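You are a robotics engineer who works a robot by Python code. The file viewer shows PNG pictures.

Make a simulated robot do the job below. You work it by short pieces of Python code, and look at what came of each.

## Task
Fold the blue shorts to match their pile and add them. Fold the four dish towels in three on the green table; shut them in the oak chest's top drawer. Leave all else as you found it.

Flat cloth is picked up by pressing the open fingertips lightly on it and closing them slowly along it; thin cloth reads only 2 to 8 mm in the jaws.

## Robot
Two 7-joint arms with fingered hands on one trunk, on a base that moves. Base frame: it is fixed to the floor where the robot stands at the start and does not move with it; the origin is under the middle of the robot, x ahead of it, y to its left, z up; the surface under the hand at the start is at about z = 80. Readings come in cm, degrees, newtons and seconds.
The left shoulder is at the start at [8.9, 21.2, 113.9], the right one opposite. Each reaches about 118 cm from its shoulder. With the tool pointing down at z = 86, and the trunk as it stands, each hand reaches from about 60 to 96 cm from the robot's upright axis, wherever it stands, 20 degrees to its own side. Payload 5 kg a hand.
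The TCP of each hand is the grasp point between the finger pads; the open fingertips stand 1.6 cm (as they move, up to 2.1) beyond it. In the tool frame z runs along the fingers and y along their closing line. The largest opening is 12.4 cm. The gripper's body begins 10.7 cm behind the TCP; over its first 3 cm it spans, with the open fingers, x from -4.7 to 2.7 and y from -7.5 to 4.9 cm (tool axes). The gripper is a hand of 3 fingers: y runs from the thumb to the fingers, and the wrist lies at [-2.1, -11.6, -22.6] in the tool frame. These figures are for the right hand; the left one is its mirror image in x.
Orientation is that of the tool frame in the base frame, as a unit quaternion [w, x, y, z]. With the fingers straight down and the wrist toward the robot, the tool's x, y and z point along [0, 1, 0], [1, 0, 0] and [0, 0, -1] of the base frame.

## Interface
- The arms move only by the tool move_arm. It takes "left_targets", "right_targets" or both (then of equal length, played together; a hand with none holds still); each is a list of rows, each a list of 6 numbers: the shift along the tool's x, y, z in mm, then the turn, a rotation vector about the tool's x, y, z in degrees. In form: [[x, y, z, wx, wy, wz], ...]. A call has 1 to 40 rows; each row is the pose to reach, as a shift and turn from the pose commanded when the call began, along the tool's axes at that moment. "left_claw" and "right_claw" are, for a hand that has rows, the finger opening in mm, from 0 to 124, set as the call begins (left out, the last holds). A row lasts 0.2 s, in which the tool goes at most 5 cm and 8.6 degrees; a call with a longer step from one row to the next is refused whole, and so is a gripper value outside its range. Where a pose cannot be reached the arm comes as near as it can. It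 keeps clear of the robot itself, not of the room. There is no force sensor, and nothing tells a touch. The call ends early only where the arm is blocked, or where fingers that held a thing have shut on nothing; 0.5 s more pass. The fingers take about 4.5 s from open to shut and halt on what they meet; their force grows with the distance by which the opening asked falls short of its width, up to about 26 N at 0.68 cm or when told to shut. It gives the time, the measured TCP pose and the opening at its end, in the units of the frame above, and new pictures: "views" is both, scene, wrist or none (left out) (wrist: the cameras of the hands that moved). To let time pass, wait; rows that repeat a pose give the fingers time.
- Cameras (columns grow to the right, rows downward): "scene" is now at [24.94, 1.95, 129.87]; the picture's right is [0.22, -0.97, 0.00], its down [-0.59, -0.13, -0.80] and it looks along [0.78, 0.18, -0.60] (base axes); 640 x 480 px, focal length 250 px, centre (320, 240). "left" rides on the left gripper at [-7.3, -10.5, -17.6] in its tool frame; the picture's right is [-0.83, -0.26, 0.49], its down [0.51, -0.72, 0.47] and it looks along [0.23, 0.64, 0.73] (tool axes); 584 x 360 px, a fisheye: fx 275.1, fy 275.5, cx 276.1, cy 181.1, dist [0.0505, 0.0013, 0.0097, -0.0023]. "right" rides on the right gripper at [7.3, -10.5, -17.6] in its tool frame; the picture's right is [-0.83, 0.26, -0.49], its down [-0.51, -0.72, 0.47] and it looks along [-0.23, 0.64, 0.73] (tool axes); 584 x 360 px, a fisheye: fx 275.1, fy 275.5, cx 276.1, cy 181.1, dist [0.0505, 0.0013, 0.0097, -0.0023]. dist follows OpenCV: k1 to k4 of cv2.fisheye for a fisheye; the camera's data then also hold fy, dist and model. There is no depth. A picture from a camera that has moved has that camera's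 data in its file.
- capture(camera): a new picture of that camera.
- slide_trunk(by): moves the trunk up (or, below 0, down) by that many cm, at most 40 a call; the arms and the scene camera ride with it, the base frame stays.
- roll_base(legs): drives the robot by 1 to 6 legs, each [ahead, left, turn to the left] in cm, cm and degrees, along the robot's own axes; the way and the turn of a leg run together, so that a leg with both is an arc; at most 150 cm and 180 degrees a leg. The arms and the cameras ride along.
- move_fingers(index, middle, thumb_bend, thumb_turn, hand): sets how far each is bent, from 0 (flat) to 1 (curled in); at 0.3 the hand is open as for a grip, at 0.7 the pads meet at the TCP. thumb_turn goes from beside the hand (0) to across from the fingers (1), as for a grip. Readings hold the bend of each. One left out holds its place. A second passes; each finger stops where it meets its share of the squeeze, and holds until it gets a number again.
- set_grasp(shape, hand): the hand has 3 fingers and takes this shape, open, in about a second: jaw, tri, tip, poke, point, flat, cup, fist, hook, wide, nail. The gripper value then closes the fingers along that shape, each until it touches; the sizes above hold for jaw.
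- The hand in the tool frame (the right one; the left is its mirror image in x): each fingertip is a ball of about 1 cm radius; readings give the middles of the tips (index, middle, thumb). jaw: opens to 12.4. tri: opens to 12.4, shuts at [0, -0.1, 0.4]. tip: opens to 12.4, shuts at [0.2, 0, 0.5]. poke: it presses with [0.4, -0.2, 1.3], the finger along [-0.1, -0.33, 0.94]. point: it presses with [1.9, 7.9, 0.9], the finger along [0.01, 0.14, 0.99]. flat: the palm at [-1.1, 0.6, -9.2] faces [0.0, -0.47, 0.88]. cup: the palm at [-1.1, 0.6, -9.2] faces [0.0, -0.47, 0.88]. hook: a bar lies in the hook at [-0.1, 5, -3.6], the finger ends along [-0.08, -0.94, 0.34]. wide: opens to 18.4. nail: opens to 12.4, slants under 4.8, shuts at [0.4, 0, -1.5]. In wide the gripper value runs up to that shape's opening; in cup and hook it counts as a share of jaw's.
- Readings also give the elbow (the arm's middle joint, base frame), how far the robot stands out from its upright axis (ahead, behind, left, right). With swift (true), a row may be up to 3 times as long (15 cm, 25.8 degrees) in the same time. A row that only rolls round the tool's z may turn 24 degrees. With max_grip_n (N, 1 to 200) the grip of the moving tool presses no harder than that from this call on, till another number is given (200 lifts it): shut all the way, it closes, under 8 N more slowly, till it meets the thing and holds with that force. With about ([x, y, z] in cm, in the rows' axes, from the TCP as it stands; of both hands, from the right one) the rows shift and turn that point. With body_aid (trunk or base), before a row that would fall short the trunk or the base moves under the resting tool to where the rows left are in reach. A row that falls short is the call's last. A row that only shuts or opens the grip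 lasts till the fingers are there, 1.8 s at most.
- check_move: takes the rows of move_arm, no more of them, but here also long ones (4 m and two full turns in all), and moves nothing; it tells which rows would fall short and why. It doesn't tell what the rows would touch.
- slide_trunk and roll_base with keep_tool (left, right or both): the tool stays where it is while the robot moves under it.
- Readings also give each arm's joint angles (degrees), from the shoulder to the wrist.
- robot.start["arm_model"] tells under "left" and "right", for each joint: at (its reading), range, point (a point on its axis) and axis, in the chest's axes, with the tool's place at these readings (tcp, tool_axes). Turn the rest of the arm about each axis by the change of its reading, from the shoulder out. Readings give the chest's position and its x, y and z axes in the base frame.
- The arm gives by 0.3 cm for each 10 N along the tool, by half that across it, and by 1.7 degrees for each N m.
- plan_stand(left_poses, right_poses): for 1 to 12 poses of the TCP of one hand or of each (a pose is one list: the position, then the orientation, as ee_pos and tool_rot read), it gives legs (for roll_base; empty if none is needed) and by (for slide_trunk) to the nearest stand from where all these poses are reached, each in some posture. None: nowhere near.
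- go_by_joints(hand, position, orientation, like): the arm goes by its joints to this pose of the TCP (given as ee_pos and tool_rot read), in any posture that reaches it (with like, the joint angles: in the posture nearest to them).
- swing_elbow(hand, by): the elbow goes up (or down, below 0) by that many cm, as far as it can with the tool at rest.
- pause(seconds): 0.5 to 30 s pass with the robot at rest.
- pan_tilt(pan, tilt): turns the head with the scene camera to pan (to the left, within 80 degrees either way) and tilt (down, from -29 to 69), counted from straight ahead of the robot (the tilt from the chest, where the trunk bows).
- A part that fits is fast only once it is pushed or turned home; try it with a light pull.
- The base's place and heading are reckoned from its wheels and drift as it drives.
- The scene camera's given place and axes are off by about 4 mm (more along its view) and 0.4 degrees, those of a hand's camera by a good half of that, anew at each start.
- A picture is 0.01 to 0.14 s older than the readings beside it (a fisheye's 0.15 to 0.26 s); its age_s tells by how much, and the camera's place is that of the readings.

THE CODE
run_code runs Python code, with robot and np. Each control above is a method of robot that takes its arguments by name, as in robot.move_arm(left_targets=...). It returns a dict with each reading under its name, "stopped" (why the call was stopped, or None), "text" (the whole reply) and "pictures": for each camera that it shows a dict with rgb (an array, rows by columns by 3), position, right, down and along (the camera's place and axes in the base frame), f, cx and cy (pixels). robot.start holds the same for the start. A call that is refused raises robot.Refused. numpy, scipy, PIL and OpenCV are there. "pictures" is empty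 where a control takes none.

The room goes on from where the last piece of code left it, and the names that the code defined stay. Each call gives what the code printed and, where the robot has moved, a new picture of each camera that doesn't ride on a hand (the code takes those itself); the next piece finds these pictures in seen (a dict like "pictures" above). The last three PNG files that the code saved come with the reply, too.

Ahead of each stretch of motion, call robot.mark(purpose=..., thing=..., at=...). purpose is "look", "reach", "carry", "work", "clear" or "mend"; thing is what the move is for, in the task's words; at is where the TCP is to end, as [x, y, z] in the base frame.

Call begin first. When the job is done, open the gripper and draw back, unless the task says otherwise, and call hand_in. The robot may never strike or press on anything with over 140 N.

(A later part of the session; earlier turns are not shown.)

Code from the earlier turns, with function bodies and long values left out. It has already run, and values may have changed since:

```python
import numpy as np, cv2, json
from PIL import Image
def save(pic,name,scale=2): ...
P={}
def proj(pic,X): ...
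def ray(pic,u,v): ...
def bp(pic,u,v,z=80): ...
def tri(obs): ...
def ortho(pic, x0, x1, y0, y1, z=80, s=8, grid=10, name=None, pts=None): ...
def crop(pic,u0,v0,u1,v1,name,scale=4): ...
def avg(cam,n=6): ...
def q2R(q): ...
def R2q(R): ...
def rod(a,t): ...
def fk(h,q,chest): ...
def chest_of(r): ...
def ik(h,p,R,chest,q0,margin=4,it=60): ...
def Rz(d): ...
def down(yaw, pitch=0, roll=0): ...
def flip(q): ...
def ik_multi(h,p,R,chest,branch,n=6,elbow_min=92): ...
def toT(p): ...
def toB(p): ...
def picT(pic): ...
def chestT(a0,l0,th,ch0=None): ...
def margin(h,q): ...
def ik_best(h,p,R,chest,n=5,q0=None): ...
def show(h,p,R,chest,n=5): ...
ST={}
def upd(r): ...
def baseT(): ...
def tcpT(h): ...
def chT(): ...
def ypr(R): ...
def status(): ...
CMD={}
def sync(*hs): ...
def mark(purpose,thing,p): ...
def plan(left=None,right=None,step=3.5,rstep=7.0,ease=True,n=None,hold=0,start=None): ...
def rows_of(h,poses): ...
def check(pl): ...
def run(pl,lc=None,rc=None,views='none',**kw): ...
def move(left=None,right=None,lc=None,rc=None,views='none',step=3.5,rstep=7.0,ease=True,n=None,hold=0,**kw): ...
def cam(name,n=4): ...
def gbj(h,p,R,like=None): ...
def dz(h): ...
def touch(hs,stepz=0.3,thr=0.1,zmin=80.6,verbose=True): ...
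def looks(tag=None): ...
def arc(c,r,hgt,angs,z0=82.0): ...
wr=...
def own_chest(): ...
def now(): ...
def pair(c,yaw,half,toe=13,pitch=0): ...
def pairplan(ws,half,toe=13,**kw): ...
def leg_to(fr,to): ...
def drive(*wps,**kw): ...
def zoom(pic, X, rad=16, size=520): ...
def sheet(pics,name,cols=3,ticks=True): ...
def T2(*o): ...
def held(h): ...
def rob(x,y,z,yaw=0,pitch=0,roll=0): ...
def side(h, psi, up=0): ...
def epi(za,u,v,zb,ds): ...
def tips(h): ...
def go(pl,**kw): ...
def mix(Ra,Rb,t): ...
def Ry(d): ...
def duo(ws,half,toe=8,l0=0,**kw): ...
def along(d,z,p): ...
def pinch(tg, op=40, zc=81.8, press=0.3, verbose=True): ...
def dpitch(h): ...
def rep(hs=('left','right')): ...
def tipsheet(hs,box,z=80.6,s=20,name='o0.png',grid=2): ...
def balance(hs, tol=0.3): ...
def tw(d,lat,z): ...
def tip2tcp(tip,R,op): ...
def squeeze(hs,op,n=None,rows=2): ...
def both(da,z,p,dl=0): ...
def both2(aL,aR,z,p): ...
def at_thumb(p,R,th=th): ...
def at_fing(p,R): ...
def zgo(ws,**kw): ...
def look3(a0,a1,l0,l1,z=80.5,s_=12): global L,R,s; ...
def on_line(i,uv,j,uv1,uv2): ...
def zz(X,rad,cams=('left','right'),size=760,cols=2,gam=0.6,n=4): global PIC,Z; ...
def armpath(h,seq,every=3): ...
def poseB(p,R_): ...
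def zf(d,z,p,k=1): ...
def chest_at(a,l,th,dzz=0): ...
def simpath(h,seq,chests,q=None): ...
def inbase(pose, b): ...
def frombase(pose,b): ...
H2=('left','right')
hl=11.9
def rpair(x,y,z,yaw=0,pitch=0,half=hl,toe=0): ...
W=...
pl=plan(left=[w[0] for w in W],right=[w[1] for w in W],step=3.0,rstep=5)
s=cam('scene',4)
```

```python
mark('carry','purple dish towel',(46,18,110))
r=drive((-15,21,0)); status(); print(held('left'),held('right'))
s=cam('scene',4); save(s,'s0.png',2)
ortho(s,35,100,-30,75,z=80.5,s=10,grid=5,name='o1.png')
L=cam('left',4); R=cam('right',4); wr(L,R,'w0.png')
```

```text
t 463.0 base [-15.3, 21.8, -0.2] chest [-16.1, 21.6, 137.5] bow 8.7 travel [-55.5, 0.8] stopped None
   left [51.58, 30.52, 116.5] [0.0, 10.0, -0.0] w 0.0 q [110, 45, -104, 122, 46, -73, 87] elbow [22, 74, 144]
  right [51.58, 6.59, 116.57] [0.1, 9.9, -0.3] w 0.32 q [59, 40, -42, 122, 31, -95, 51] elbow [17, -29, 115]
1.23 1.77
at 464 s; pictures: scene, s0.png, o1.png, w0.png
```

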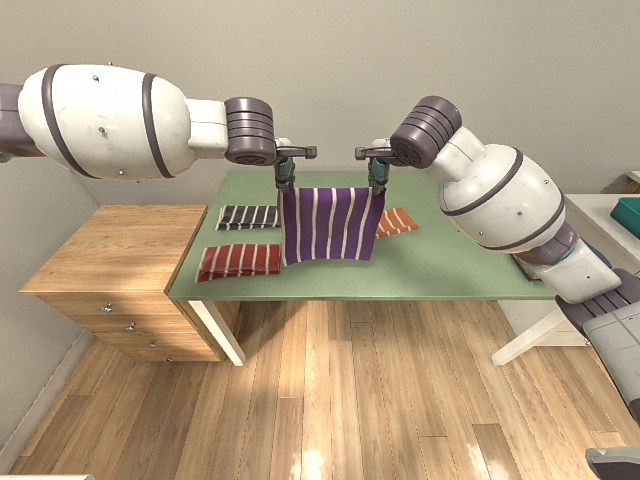

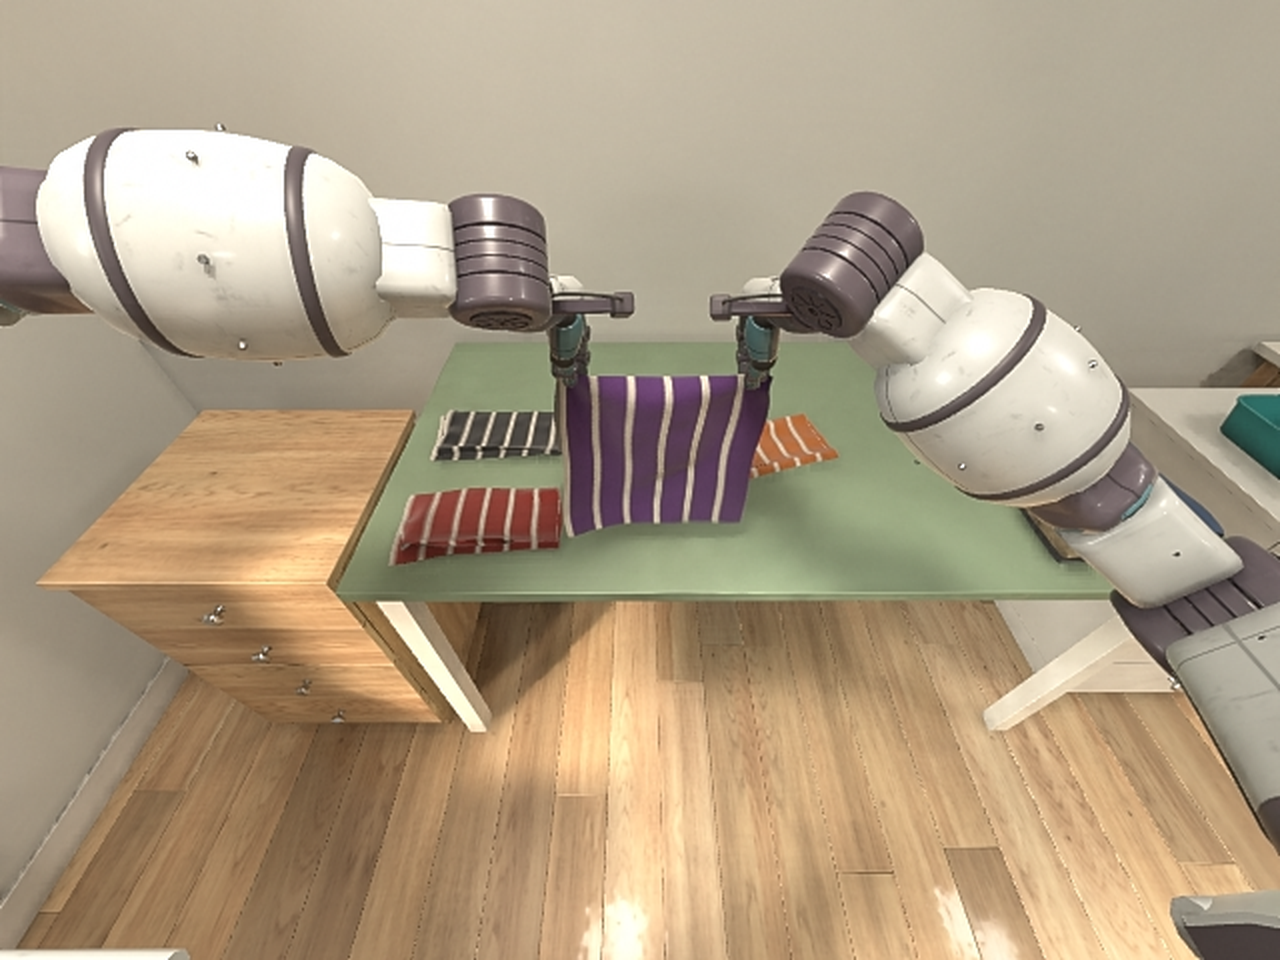

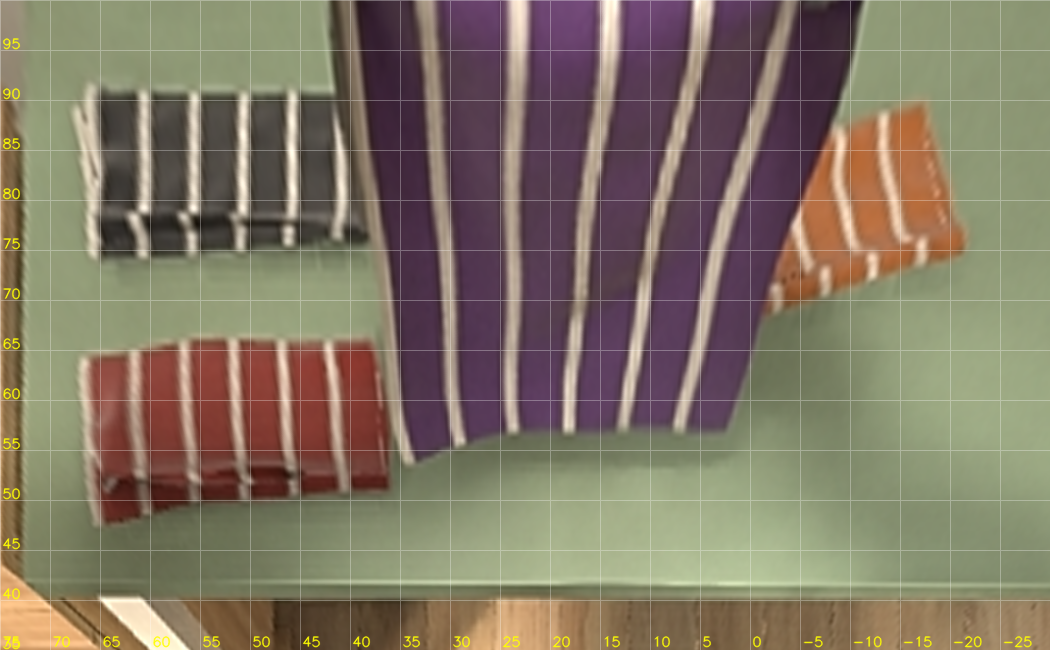

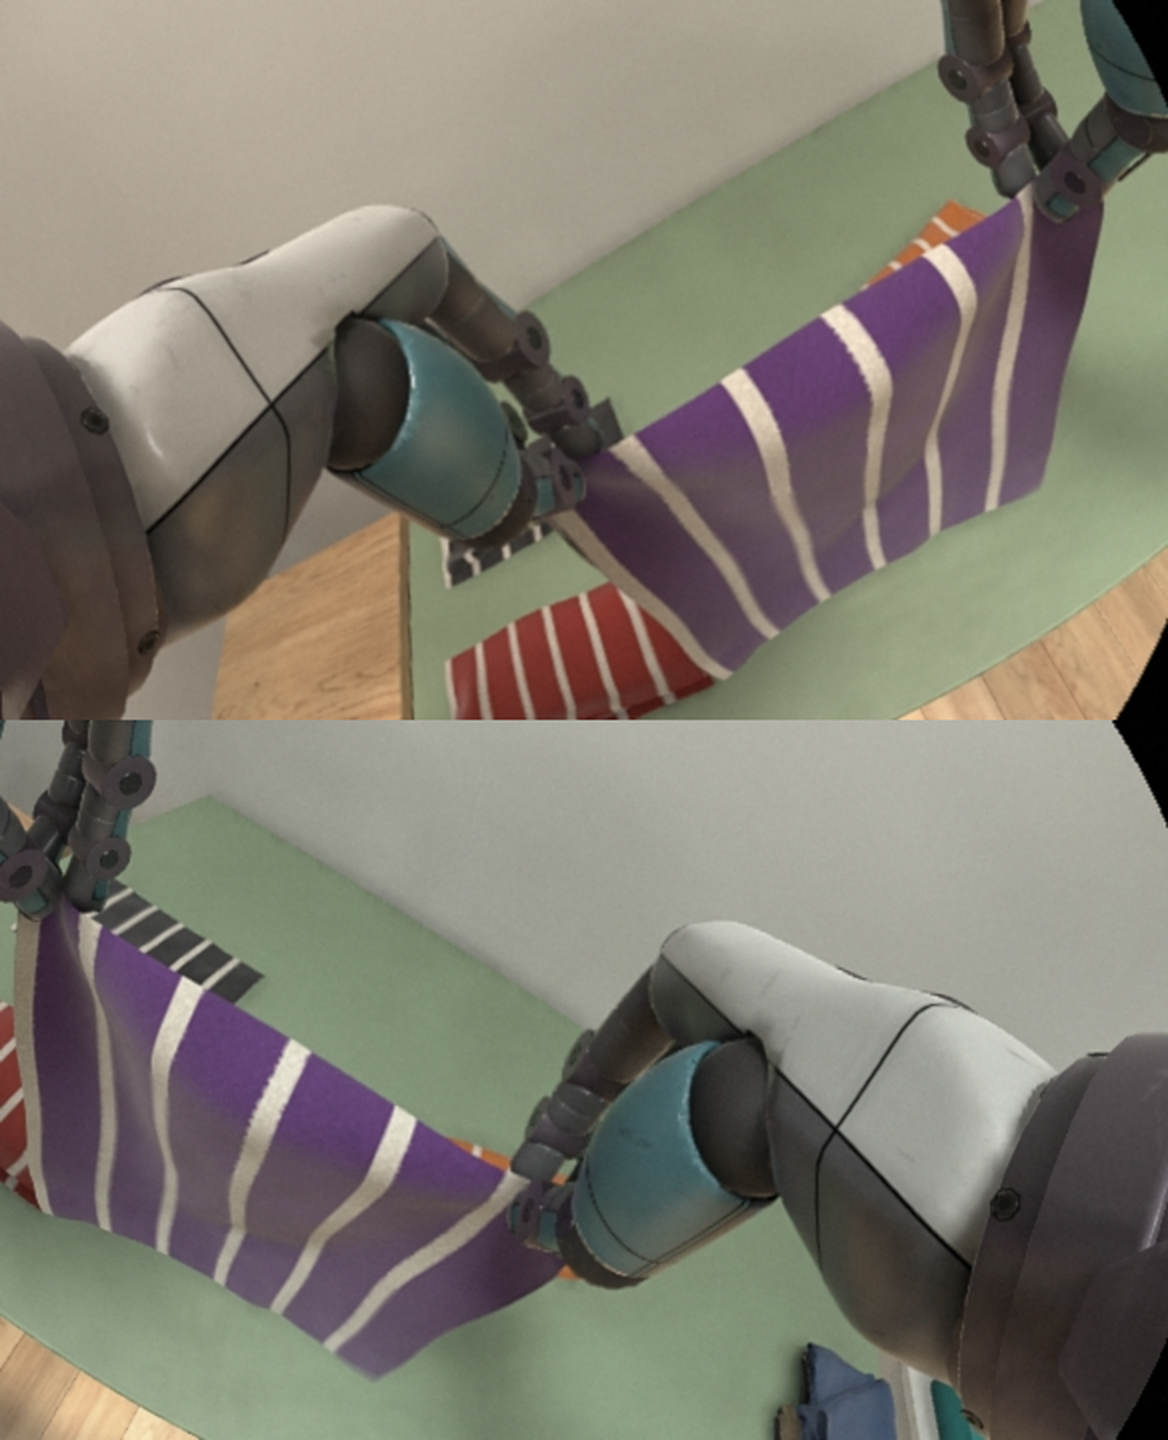

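```python
print(tri([(s,577/2,535/2),(L,735/2,672/2),(R,45/2,492/2)]))
print(tri([(s,740/2,521/2),(L,1043/2,487/2),(R,375/2,660/2)]))
print(tri([(s,657/2,522/2),(L,880/2,567/2),(R,220/2,563/2)]))
print(ST['left_fingertips'],ST['right_fingertips'])
print(bp(L,720/2,683/2,80.5), bp(L,612/2,585/2,80.5), bp(L,1000/2,670/2,80.2))
```

```text
(array([48.52710532, 32.284912  , 88.26951722]), [[-1.3, -1.3], [-0.1, 2.4], [3.4, 2.6]])
(array([49.48624209,  5.06546585, 89.71101821]), [[-1.0, 0.4], [0.8, -2.7], [-0.3, 1.0]])
(array([51.53893886, 18.62821206, 87.31068321]), [[-0.6, -0.1], [0.3, -0.6], [0.4, 0.9]])
[[-1.49, 0.62, 0.5], [1.49, 0.49, 0.28], [-0.07, -0.67, 0.24]] [[0.87, 0.92, 0.44], [-1.62, 0.86, 0.48], [0.22, -0.88, 0.22]]
[50.36327129 35.36482898 80.5       ] [64.48341987 42.92790817 80.5       ] [40.59421691 13.51426052 80.2       ]
at 464 s; pictures: none, as the robot has not moved
```

```python
mark('work','purple dish towel',(46.5,17.5,83.4))
def pf(a,z,p): return pair((a,17.5,z),0,11.85,0,p)
W=[pf(46.5,112.5,8),pf(44.8,109.2,6),pf(47.5,107.3,5),pf(52,103.5,5),pf(56.5,99.5,5),pf(61.2,95.4,7)]
pl=plan(left=[w[0] for w in W],right=[w[1] for w in W],step=2.0,rstep=5)
print(len(pl['left'])); go(pl); status(); print(held('left'),held('right'))
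look3(38,80,-8,42,z=80.4,s_=12)
```

```text
18
t 468.4 base [-15.3, 21.8, -0.2] chest [-16.1, 21.7, 137.5] bow 8.8 travel [-55.5, 0.8] stopped None
   left [61.18, 29.38, 95.37] [-0.2, 6.9, 0.1] w 0.0 q [95, 35, -110, 99, 35, -58, 88] elbow [27, 67, 133]
  right [61.24, 5.72, 95.41] [0.3, 6.8, -0.0] w 0.32 q [50, 35, -47, 100, 22, -72, 46] elbow [14, -25, 108]
1.23 1.77
at 469 s; pictures: scene, o1.png, w0.png
```

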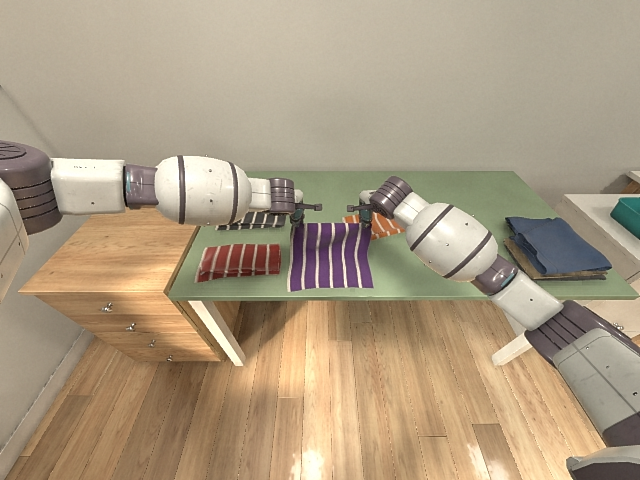

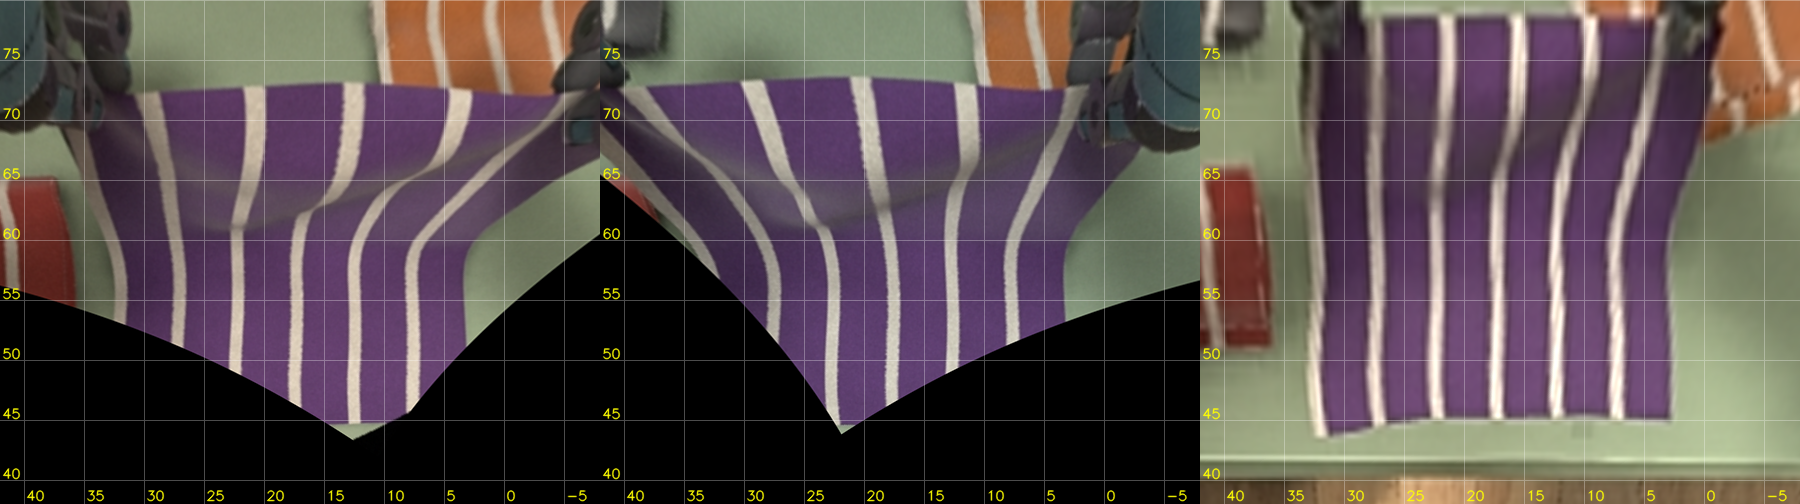

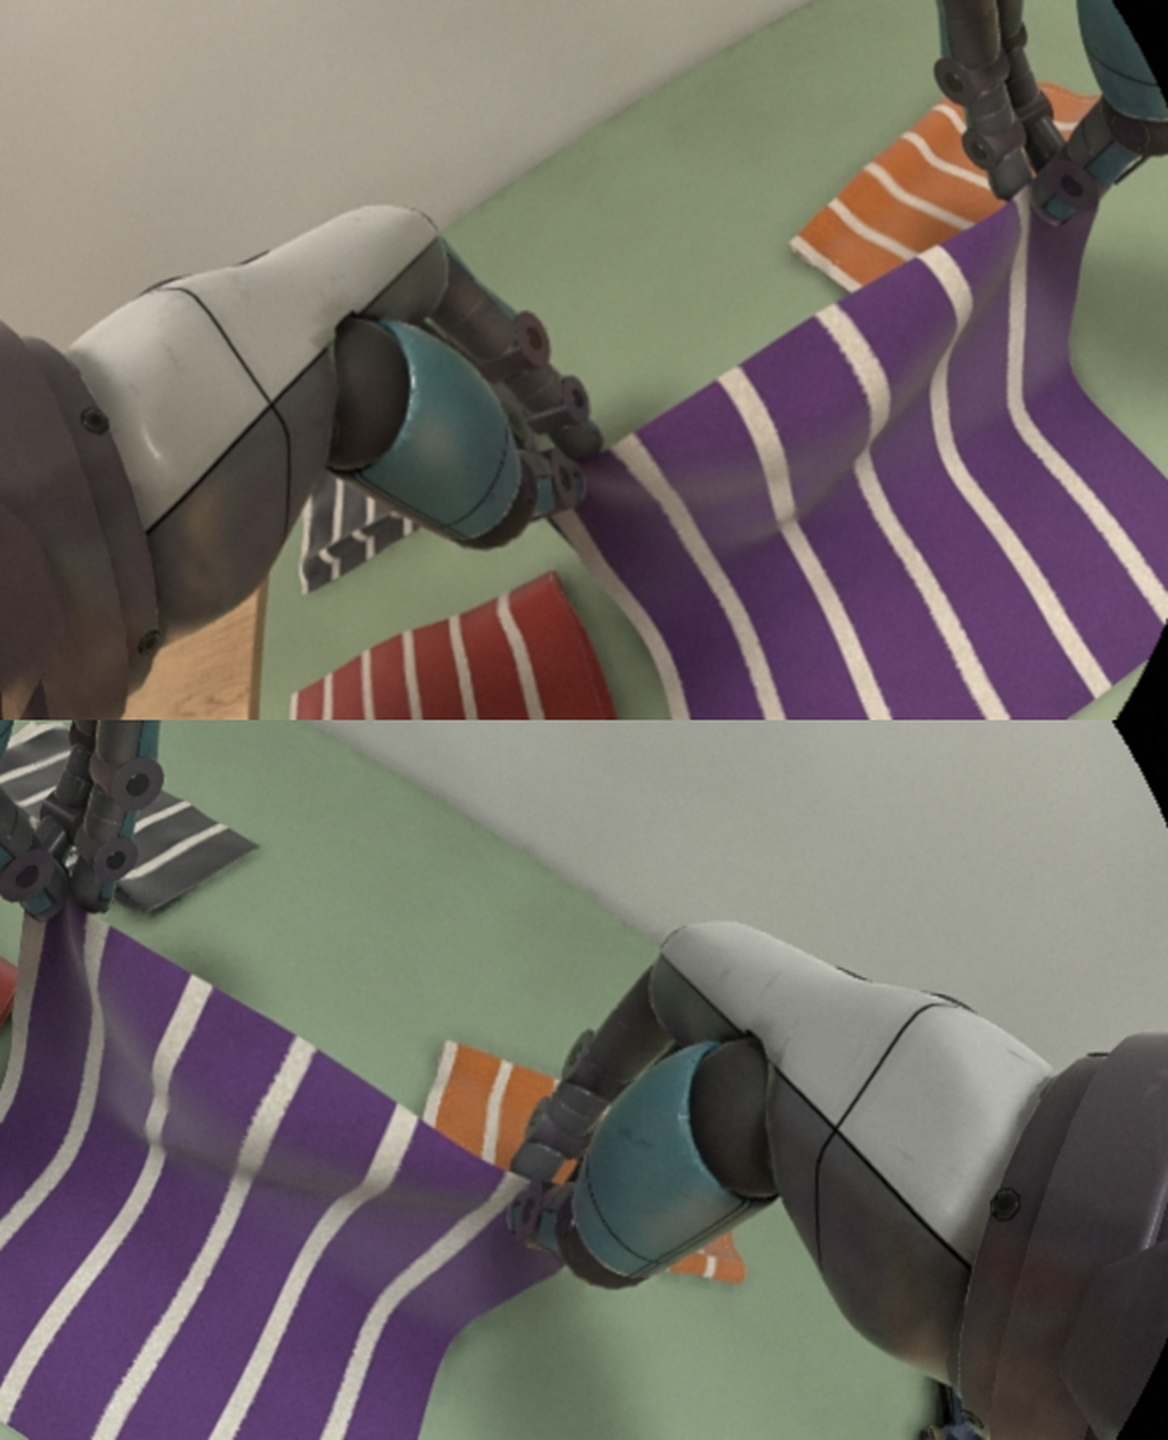

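```python
def zf(d,z,p): return (np.array([44.3+d,29.4,z-0.1]),down(0,p)),(np.array([44.7+d,5.6,z+0.1]),down(0,p))
zgo([(14.6,94.9,9),(10.4,91.1,18),(6.3,87.3,28),(3.0,84.9,34),(0.9,83.4,36)],step=1.8,rstep=4); status(); print(held('left'),held('right'))
look3(38,80,-8,42,z=81,s_=12)
```

```text
t 472.9 base [-15.3, 21.8, -0.2] chest [-16.0, 21.7, 137.5] bow 8.8 travel [-55.5, 0.8] stopped None
   left [45.23, 29.48, 83.26] [-0.3, 35.8, 0.0] w 0.0 q [72, 38, -118, 113, -26, -83, 118] elbow [21, 69, 118]
  right [45.65, 5.68, 83.43] [0.2, 36.1, -0.1] w 0.31 q [16, 40, -45, 114, -37, -50, 78] elbow [-7, -28, 100]
1.23 1.81
at 473 s; pictures: scene, o1.png, w0.png
```

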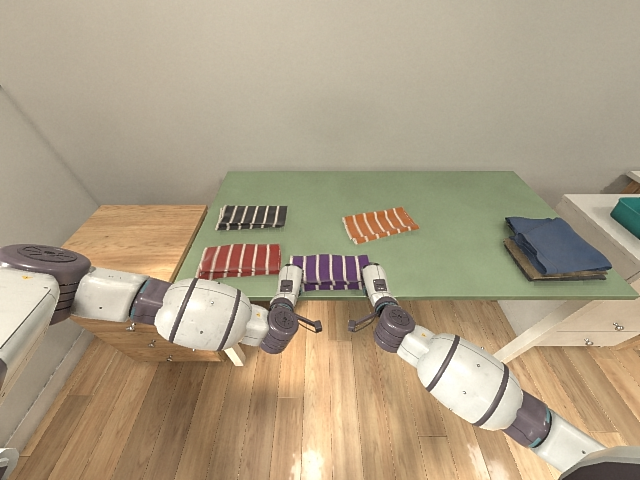

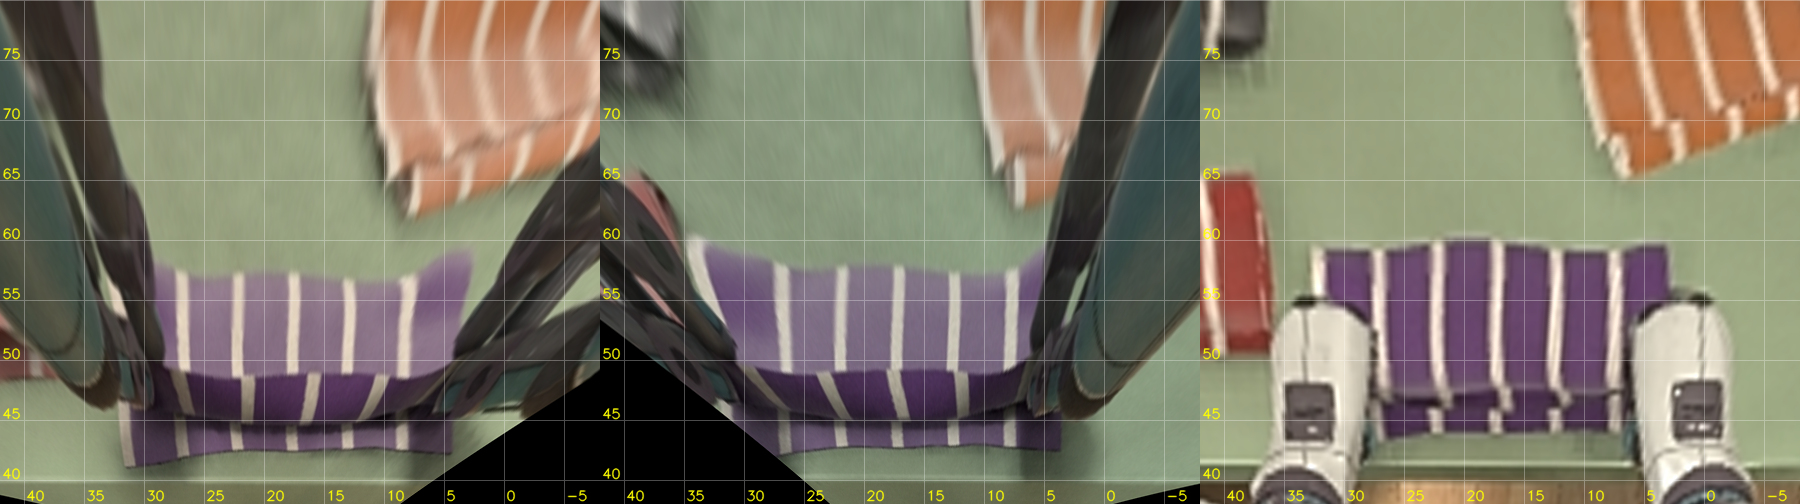

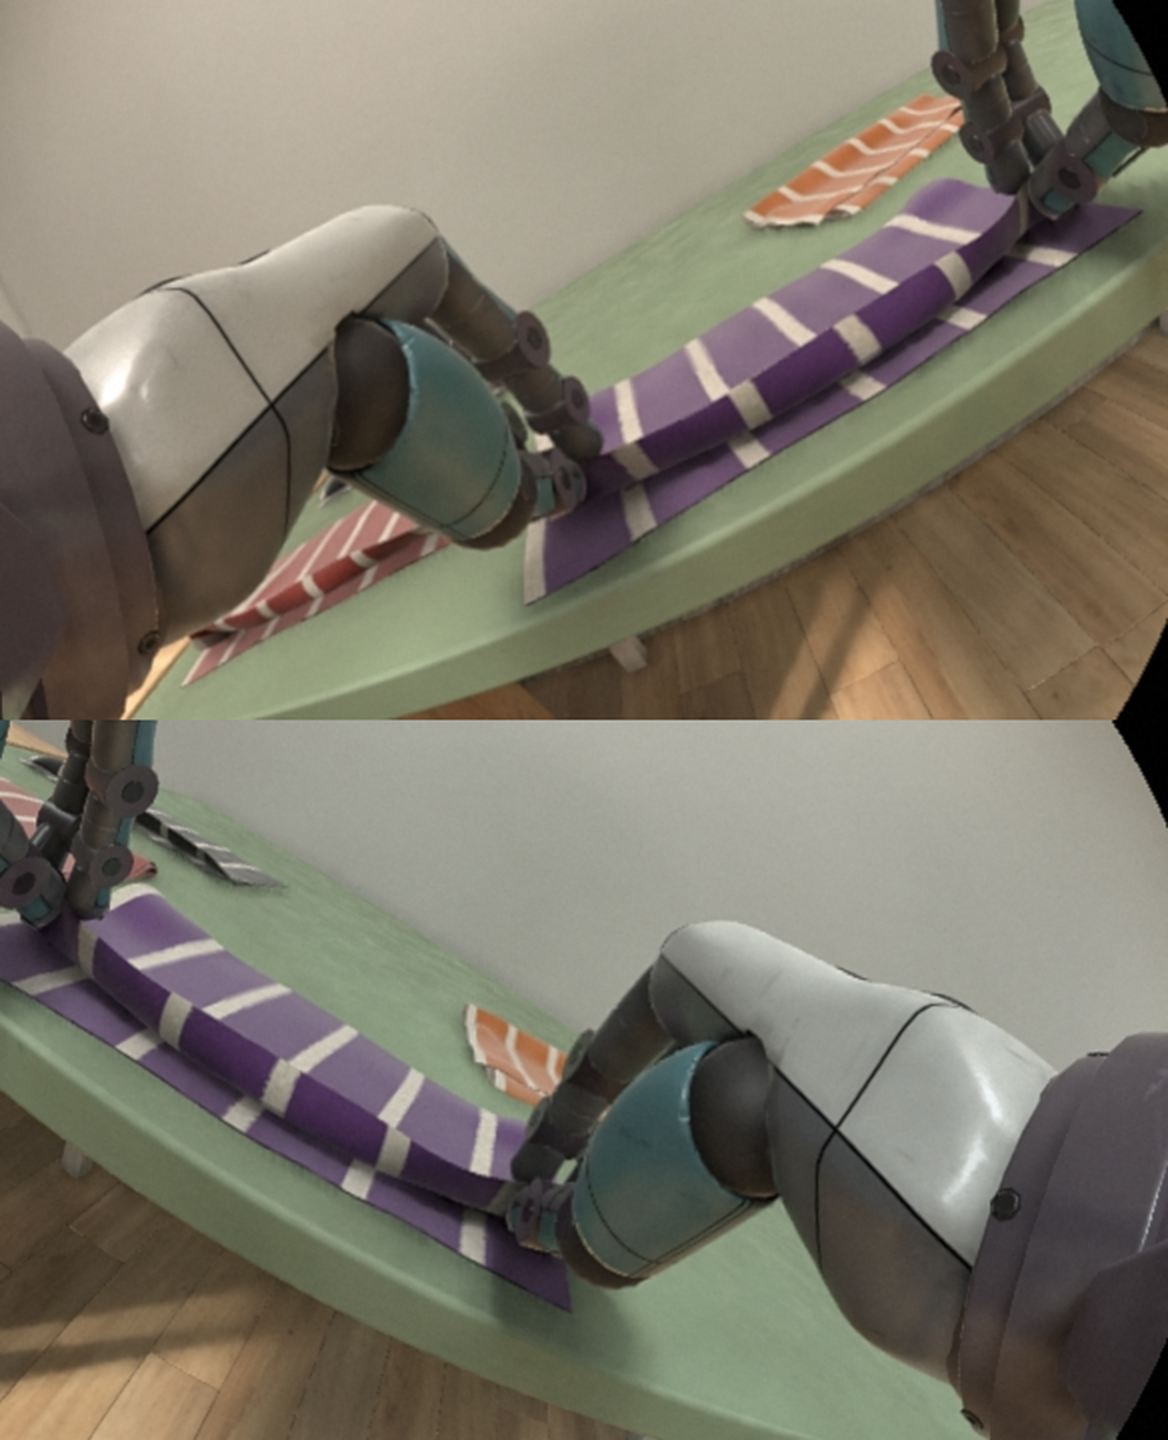

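```python
mark('clear','purple dish towel',(38,17.5,95))
squeeze(H2,22,rows=1); sync()
W={h:[(CMD[h][0]-4*CMD[h][1][:,2],CMD[h][1]),(CMD[h][0]+[-4,0,11],down(0,30))] for h in H2}
go(plan(**W,step=3.0)); status()
look3(38,80,-8,42,z=81,s_=12); save(s,'s0.png',2)
```

```text
t 475.9 base [-15.3, 21.8, -0.2] chest [-16.1, 21.7, 137.5] bow 8.8 travel [-55.5, 0.8] stopped None
   left [41.09, 29.48, 94.17] [0.1, 30.0, -0.2] w 2.18 q [80, 43, -115, 129, -12, -88, 109] elbow [21, 73, 124]
  right [41.67, 5.69, 94.43] [-0.1, 30.1, -0.0] w 2.29 q [20, 46, -44, 130, -19, -65, 67] elbow [-5, -32, 103]
at 476 s; pictures: scene, o1.png, w0.png, s0.png
```

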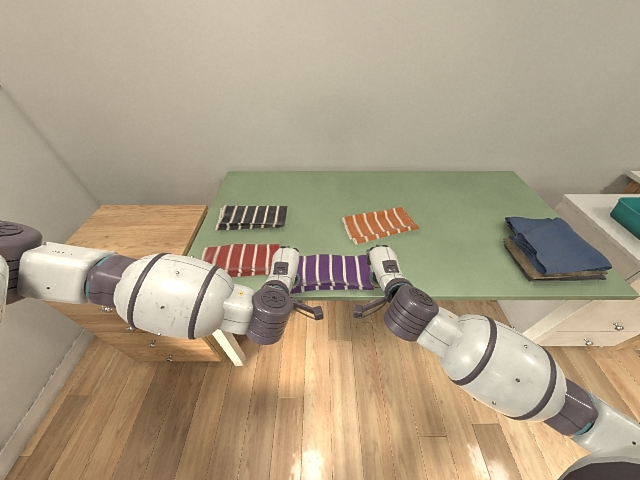

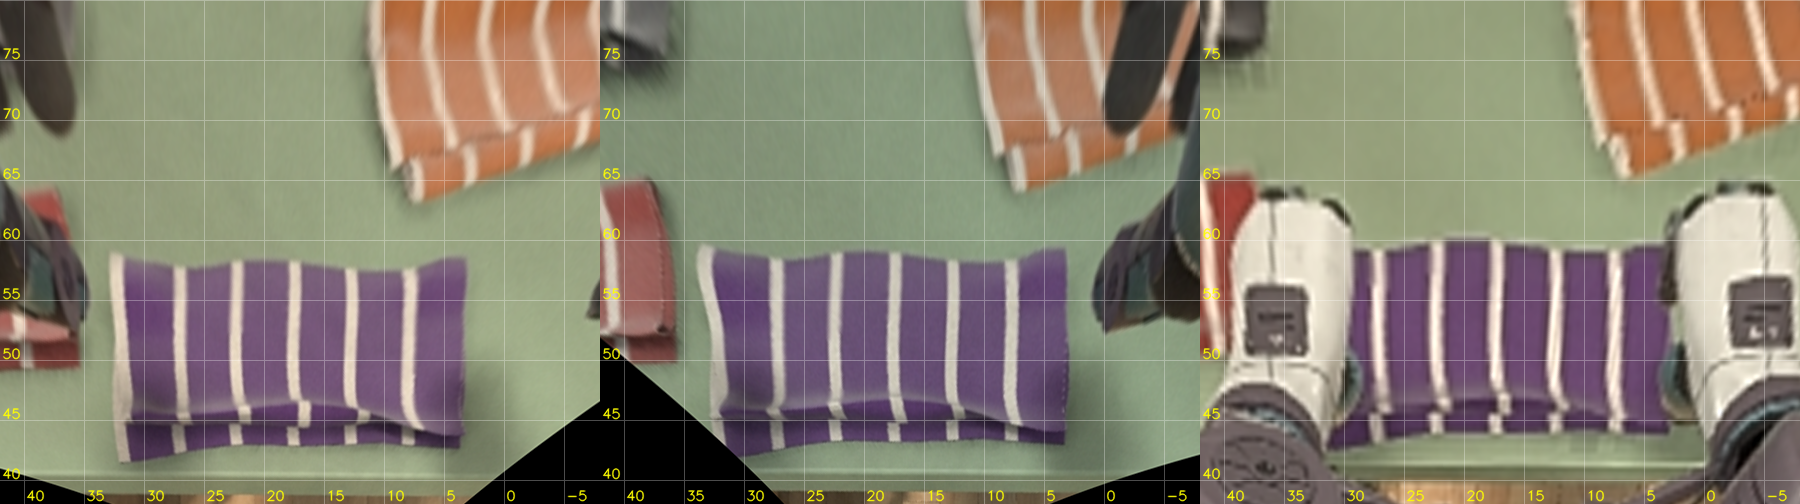

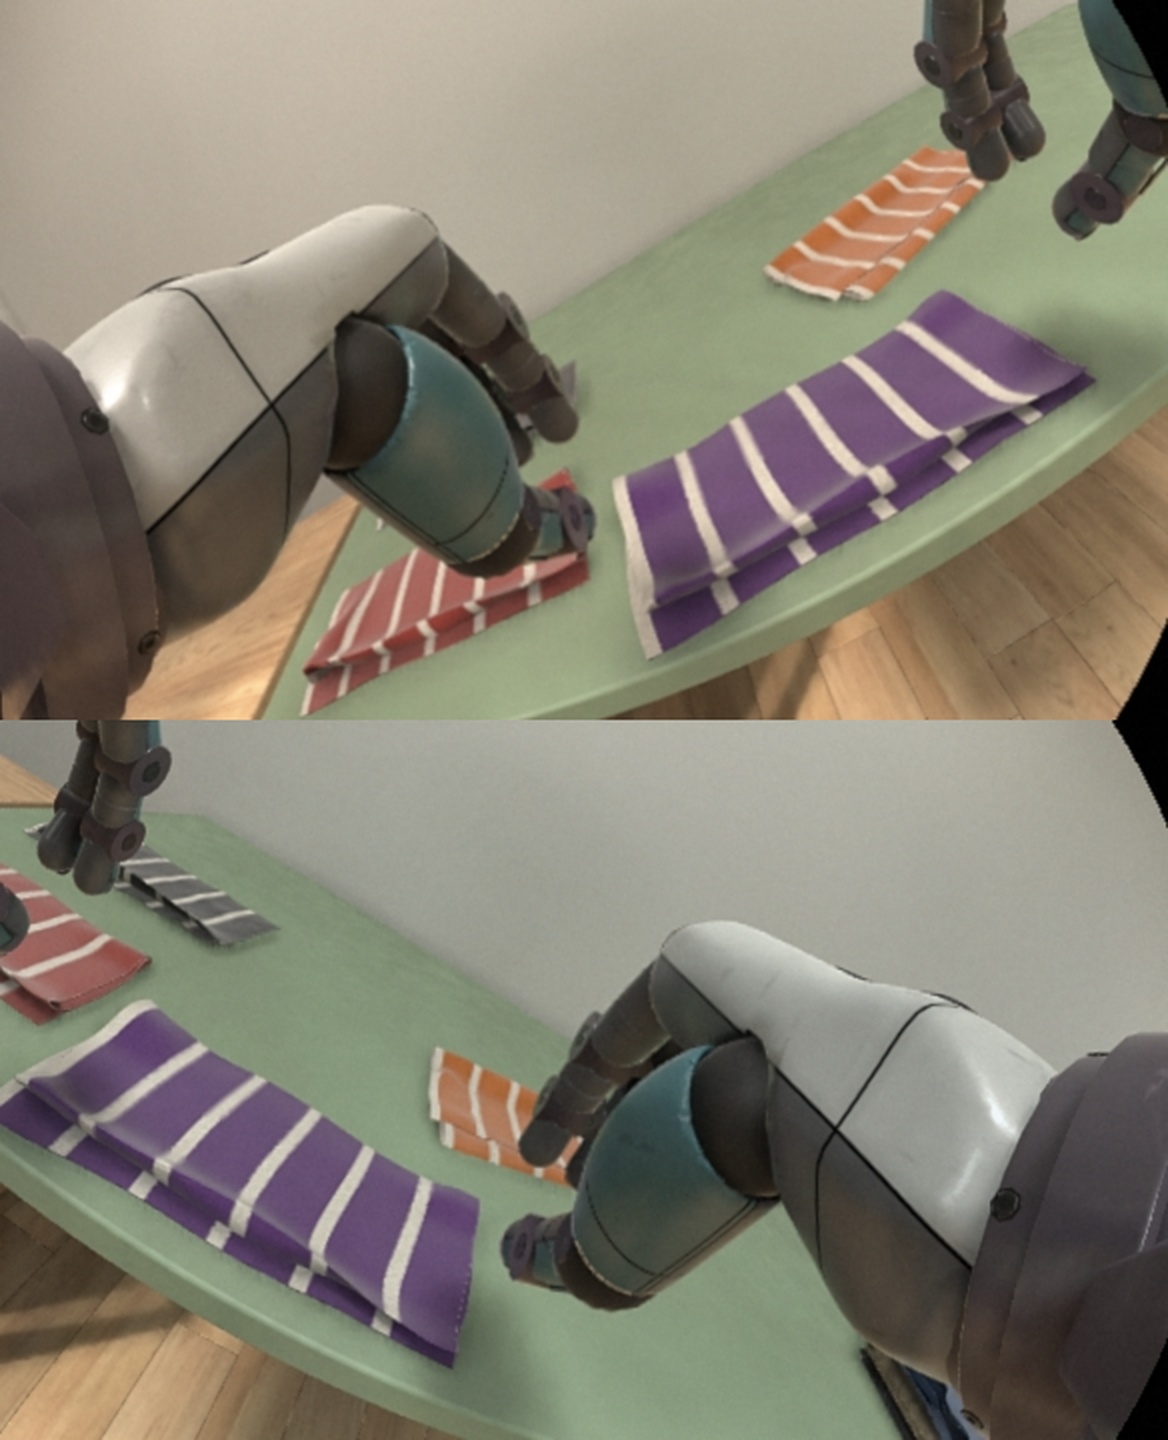

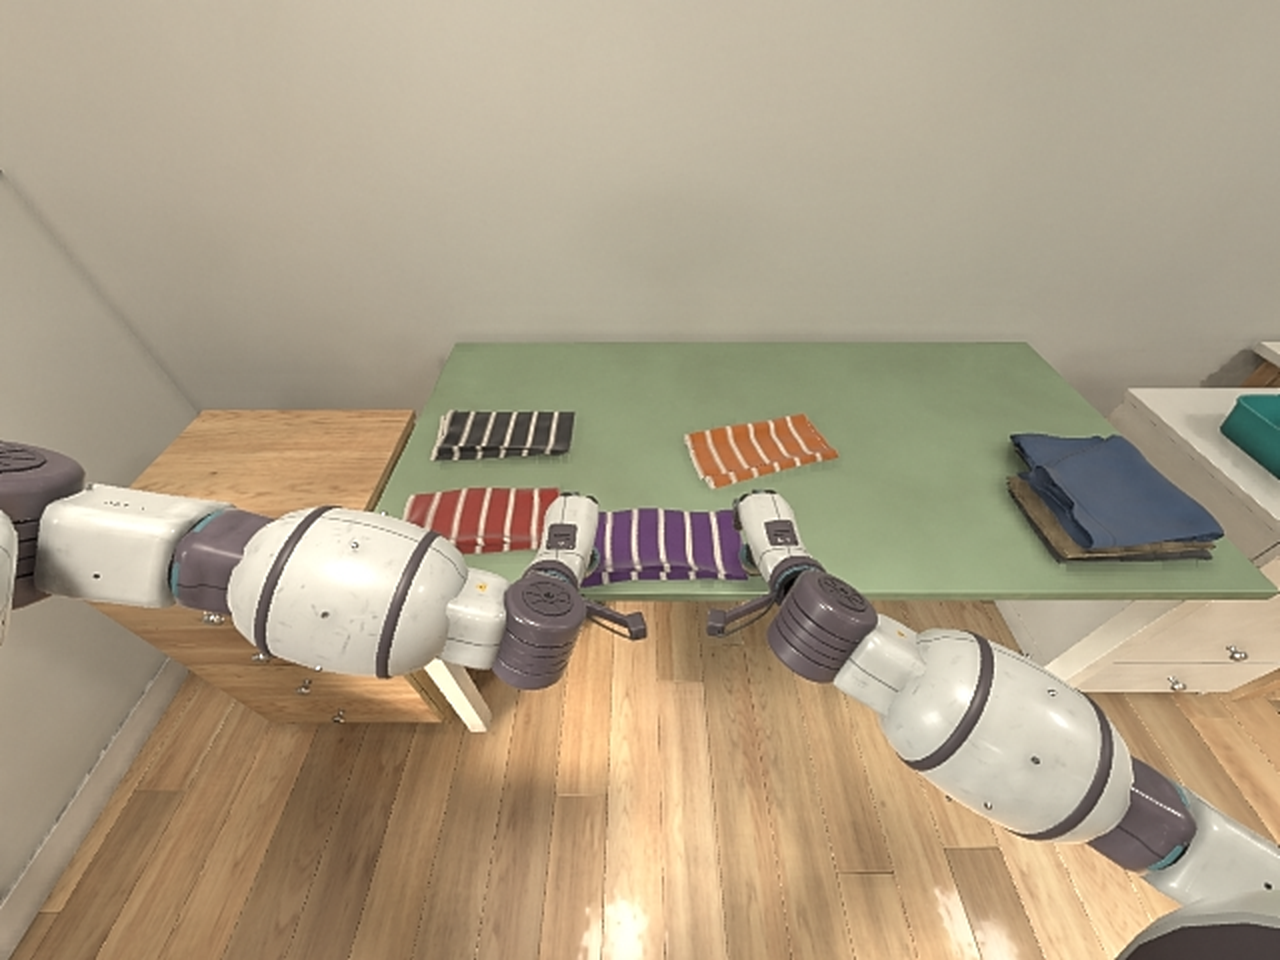

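```python
P['four']=s; P['purL']=L; P['purR']=R
mark('look','floor in front of the oak chest',tcpT('left')[0])
upd(robot.pan_tilt(pan=80,tilt=52))
s=cam('scene',4); save(s,'s0.png',2); P['left80']=s
ortho(s,-130,60,0,170,z=0,s=5,grid=10,name='o1.png')
save(P['left75'],'c1.png',2)
```

```text
at 478 s; pictures: scene, s0.png, o1.png, c1.png
```

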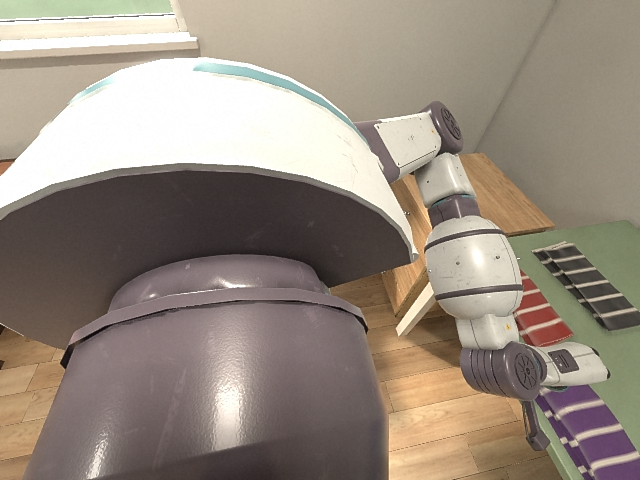

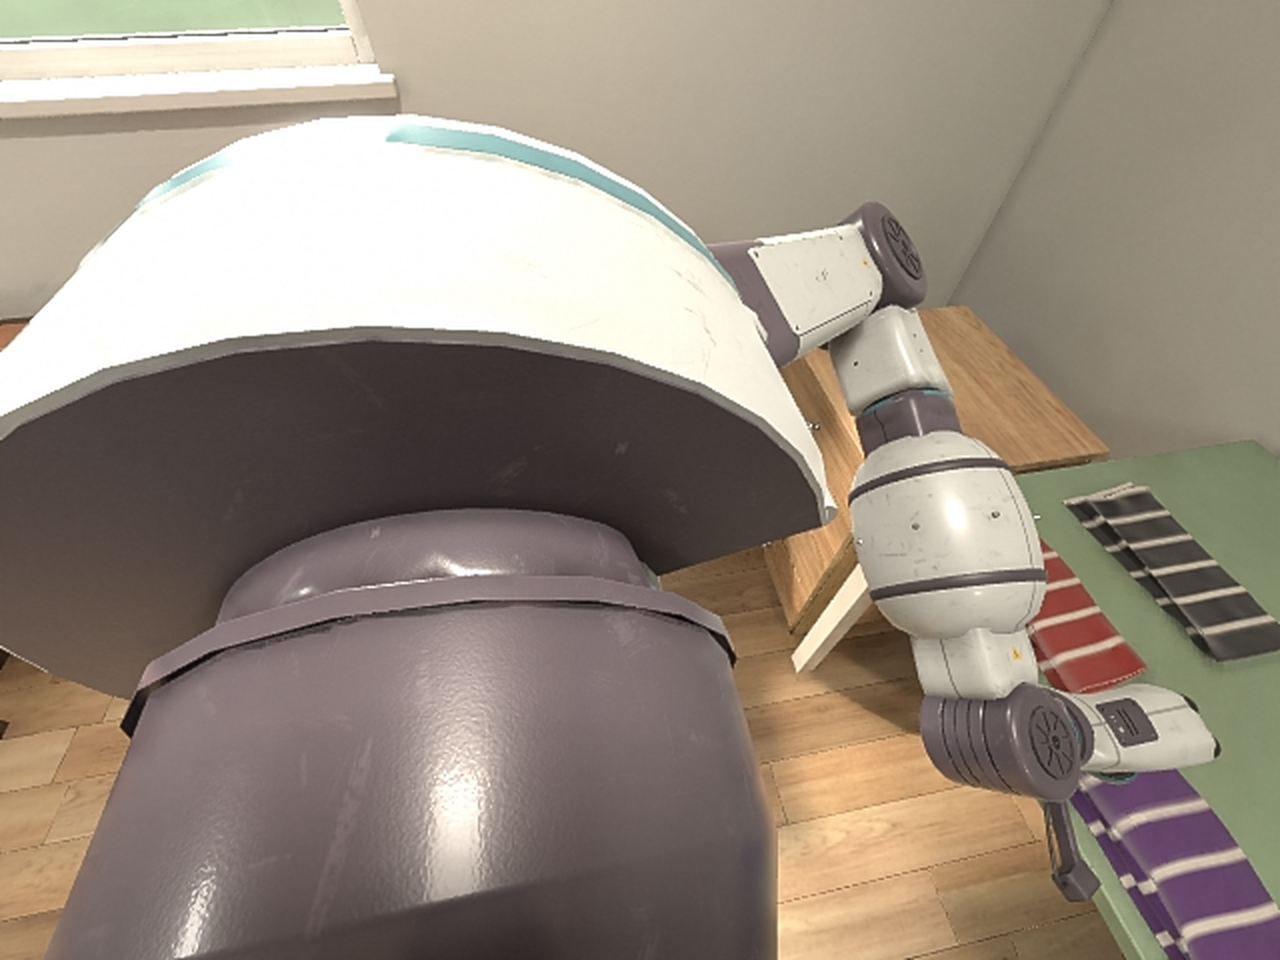

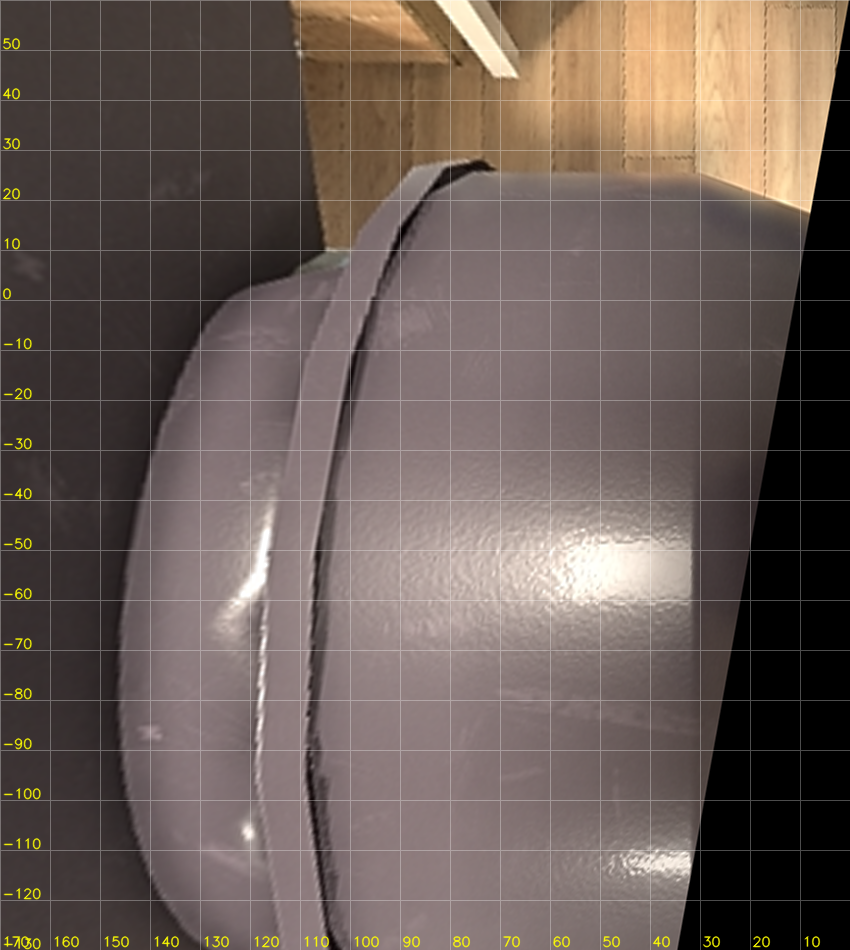

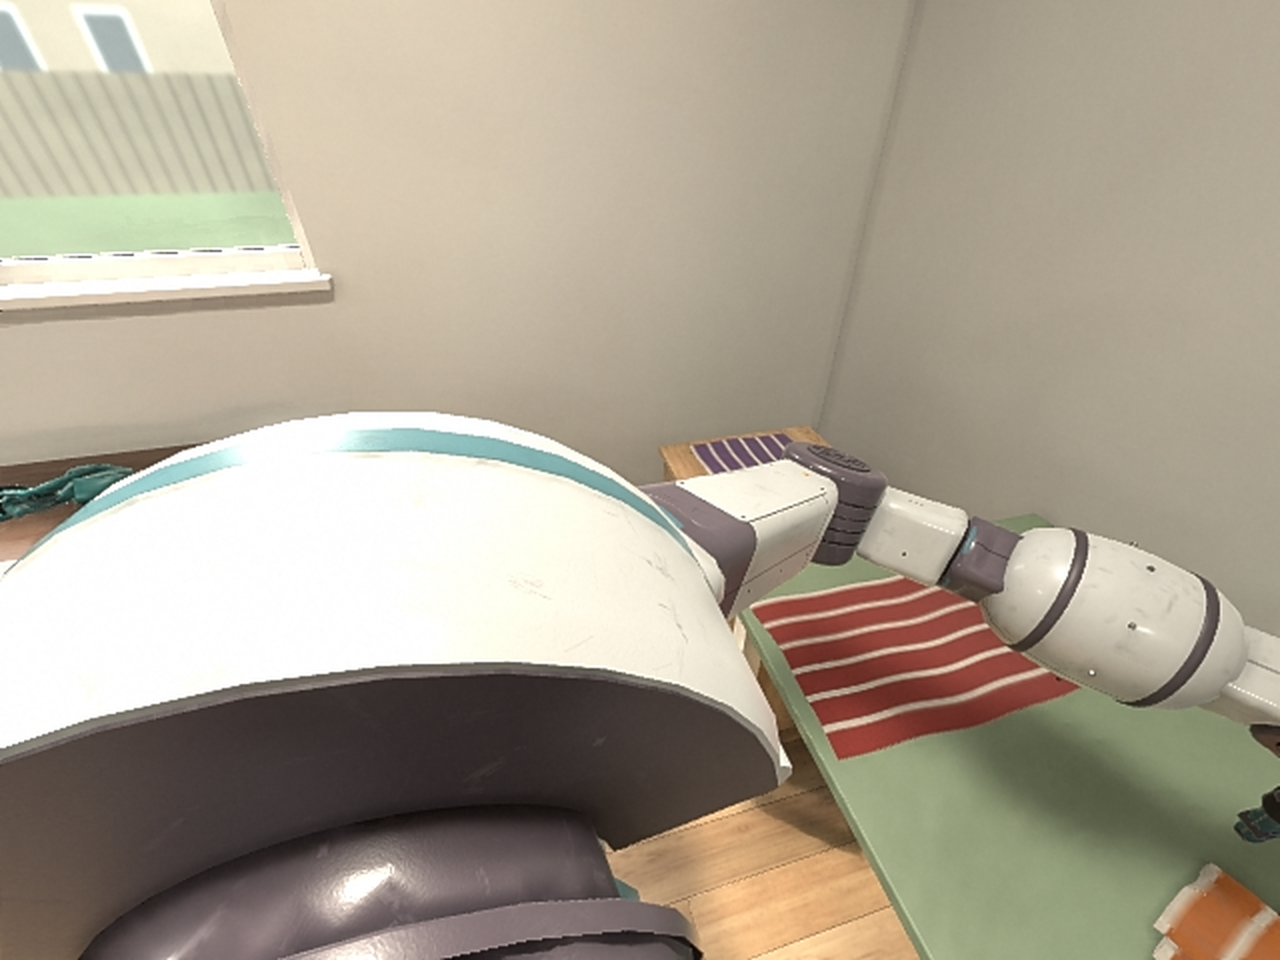

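```python
for uv in [(4,655),(4,725),(120,700),(0,960),(45,955),(60,680)]: print(uv,np.round(bp(s,uv[0]/2,uv[1]/2,0),0))
Image.fromarray(np.asarray(s['rgb']).astype(np.uint8)[280:480,0:120]).resize((600,1000),Image.LANCZOS).save('c1.png')
K=np.array([42.5,99.5,71.])
Z=[zoom(P[k],K,7,size=500) for k in ('chest1','chest2','four','left80')]
sheet(Z,'z.png',2)
c2=P['chest2']
print([np.round(bp(c2,u/2,v/2,75),0) for u,v in [(65,585),(45,955),(0,610)]])
```

```text
(4, 655) [-192.  114.    0.]
(4, 725) [-180.   92.    0.]
(120, 700) [-151.   94.    0.]
(0, 960) [-153.   39.    0.]
(45, 955) [-144.   38.    0.]
(60, 680) [-171.  103.    0.]
[array([-40., 166.,  75.]), array([-38., 105.,  75.]), array([-49., 167.,  75.])]
at 478 s; pictures: c1.png, z.png
```

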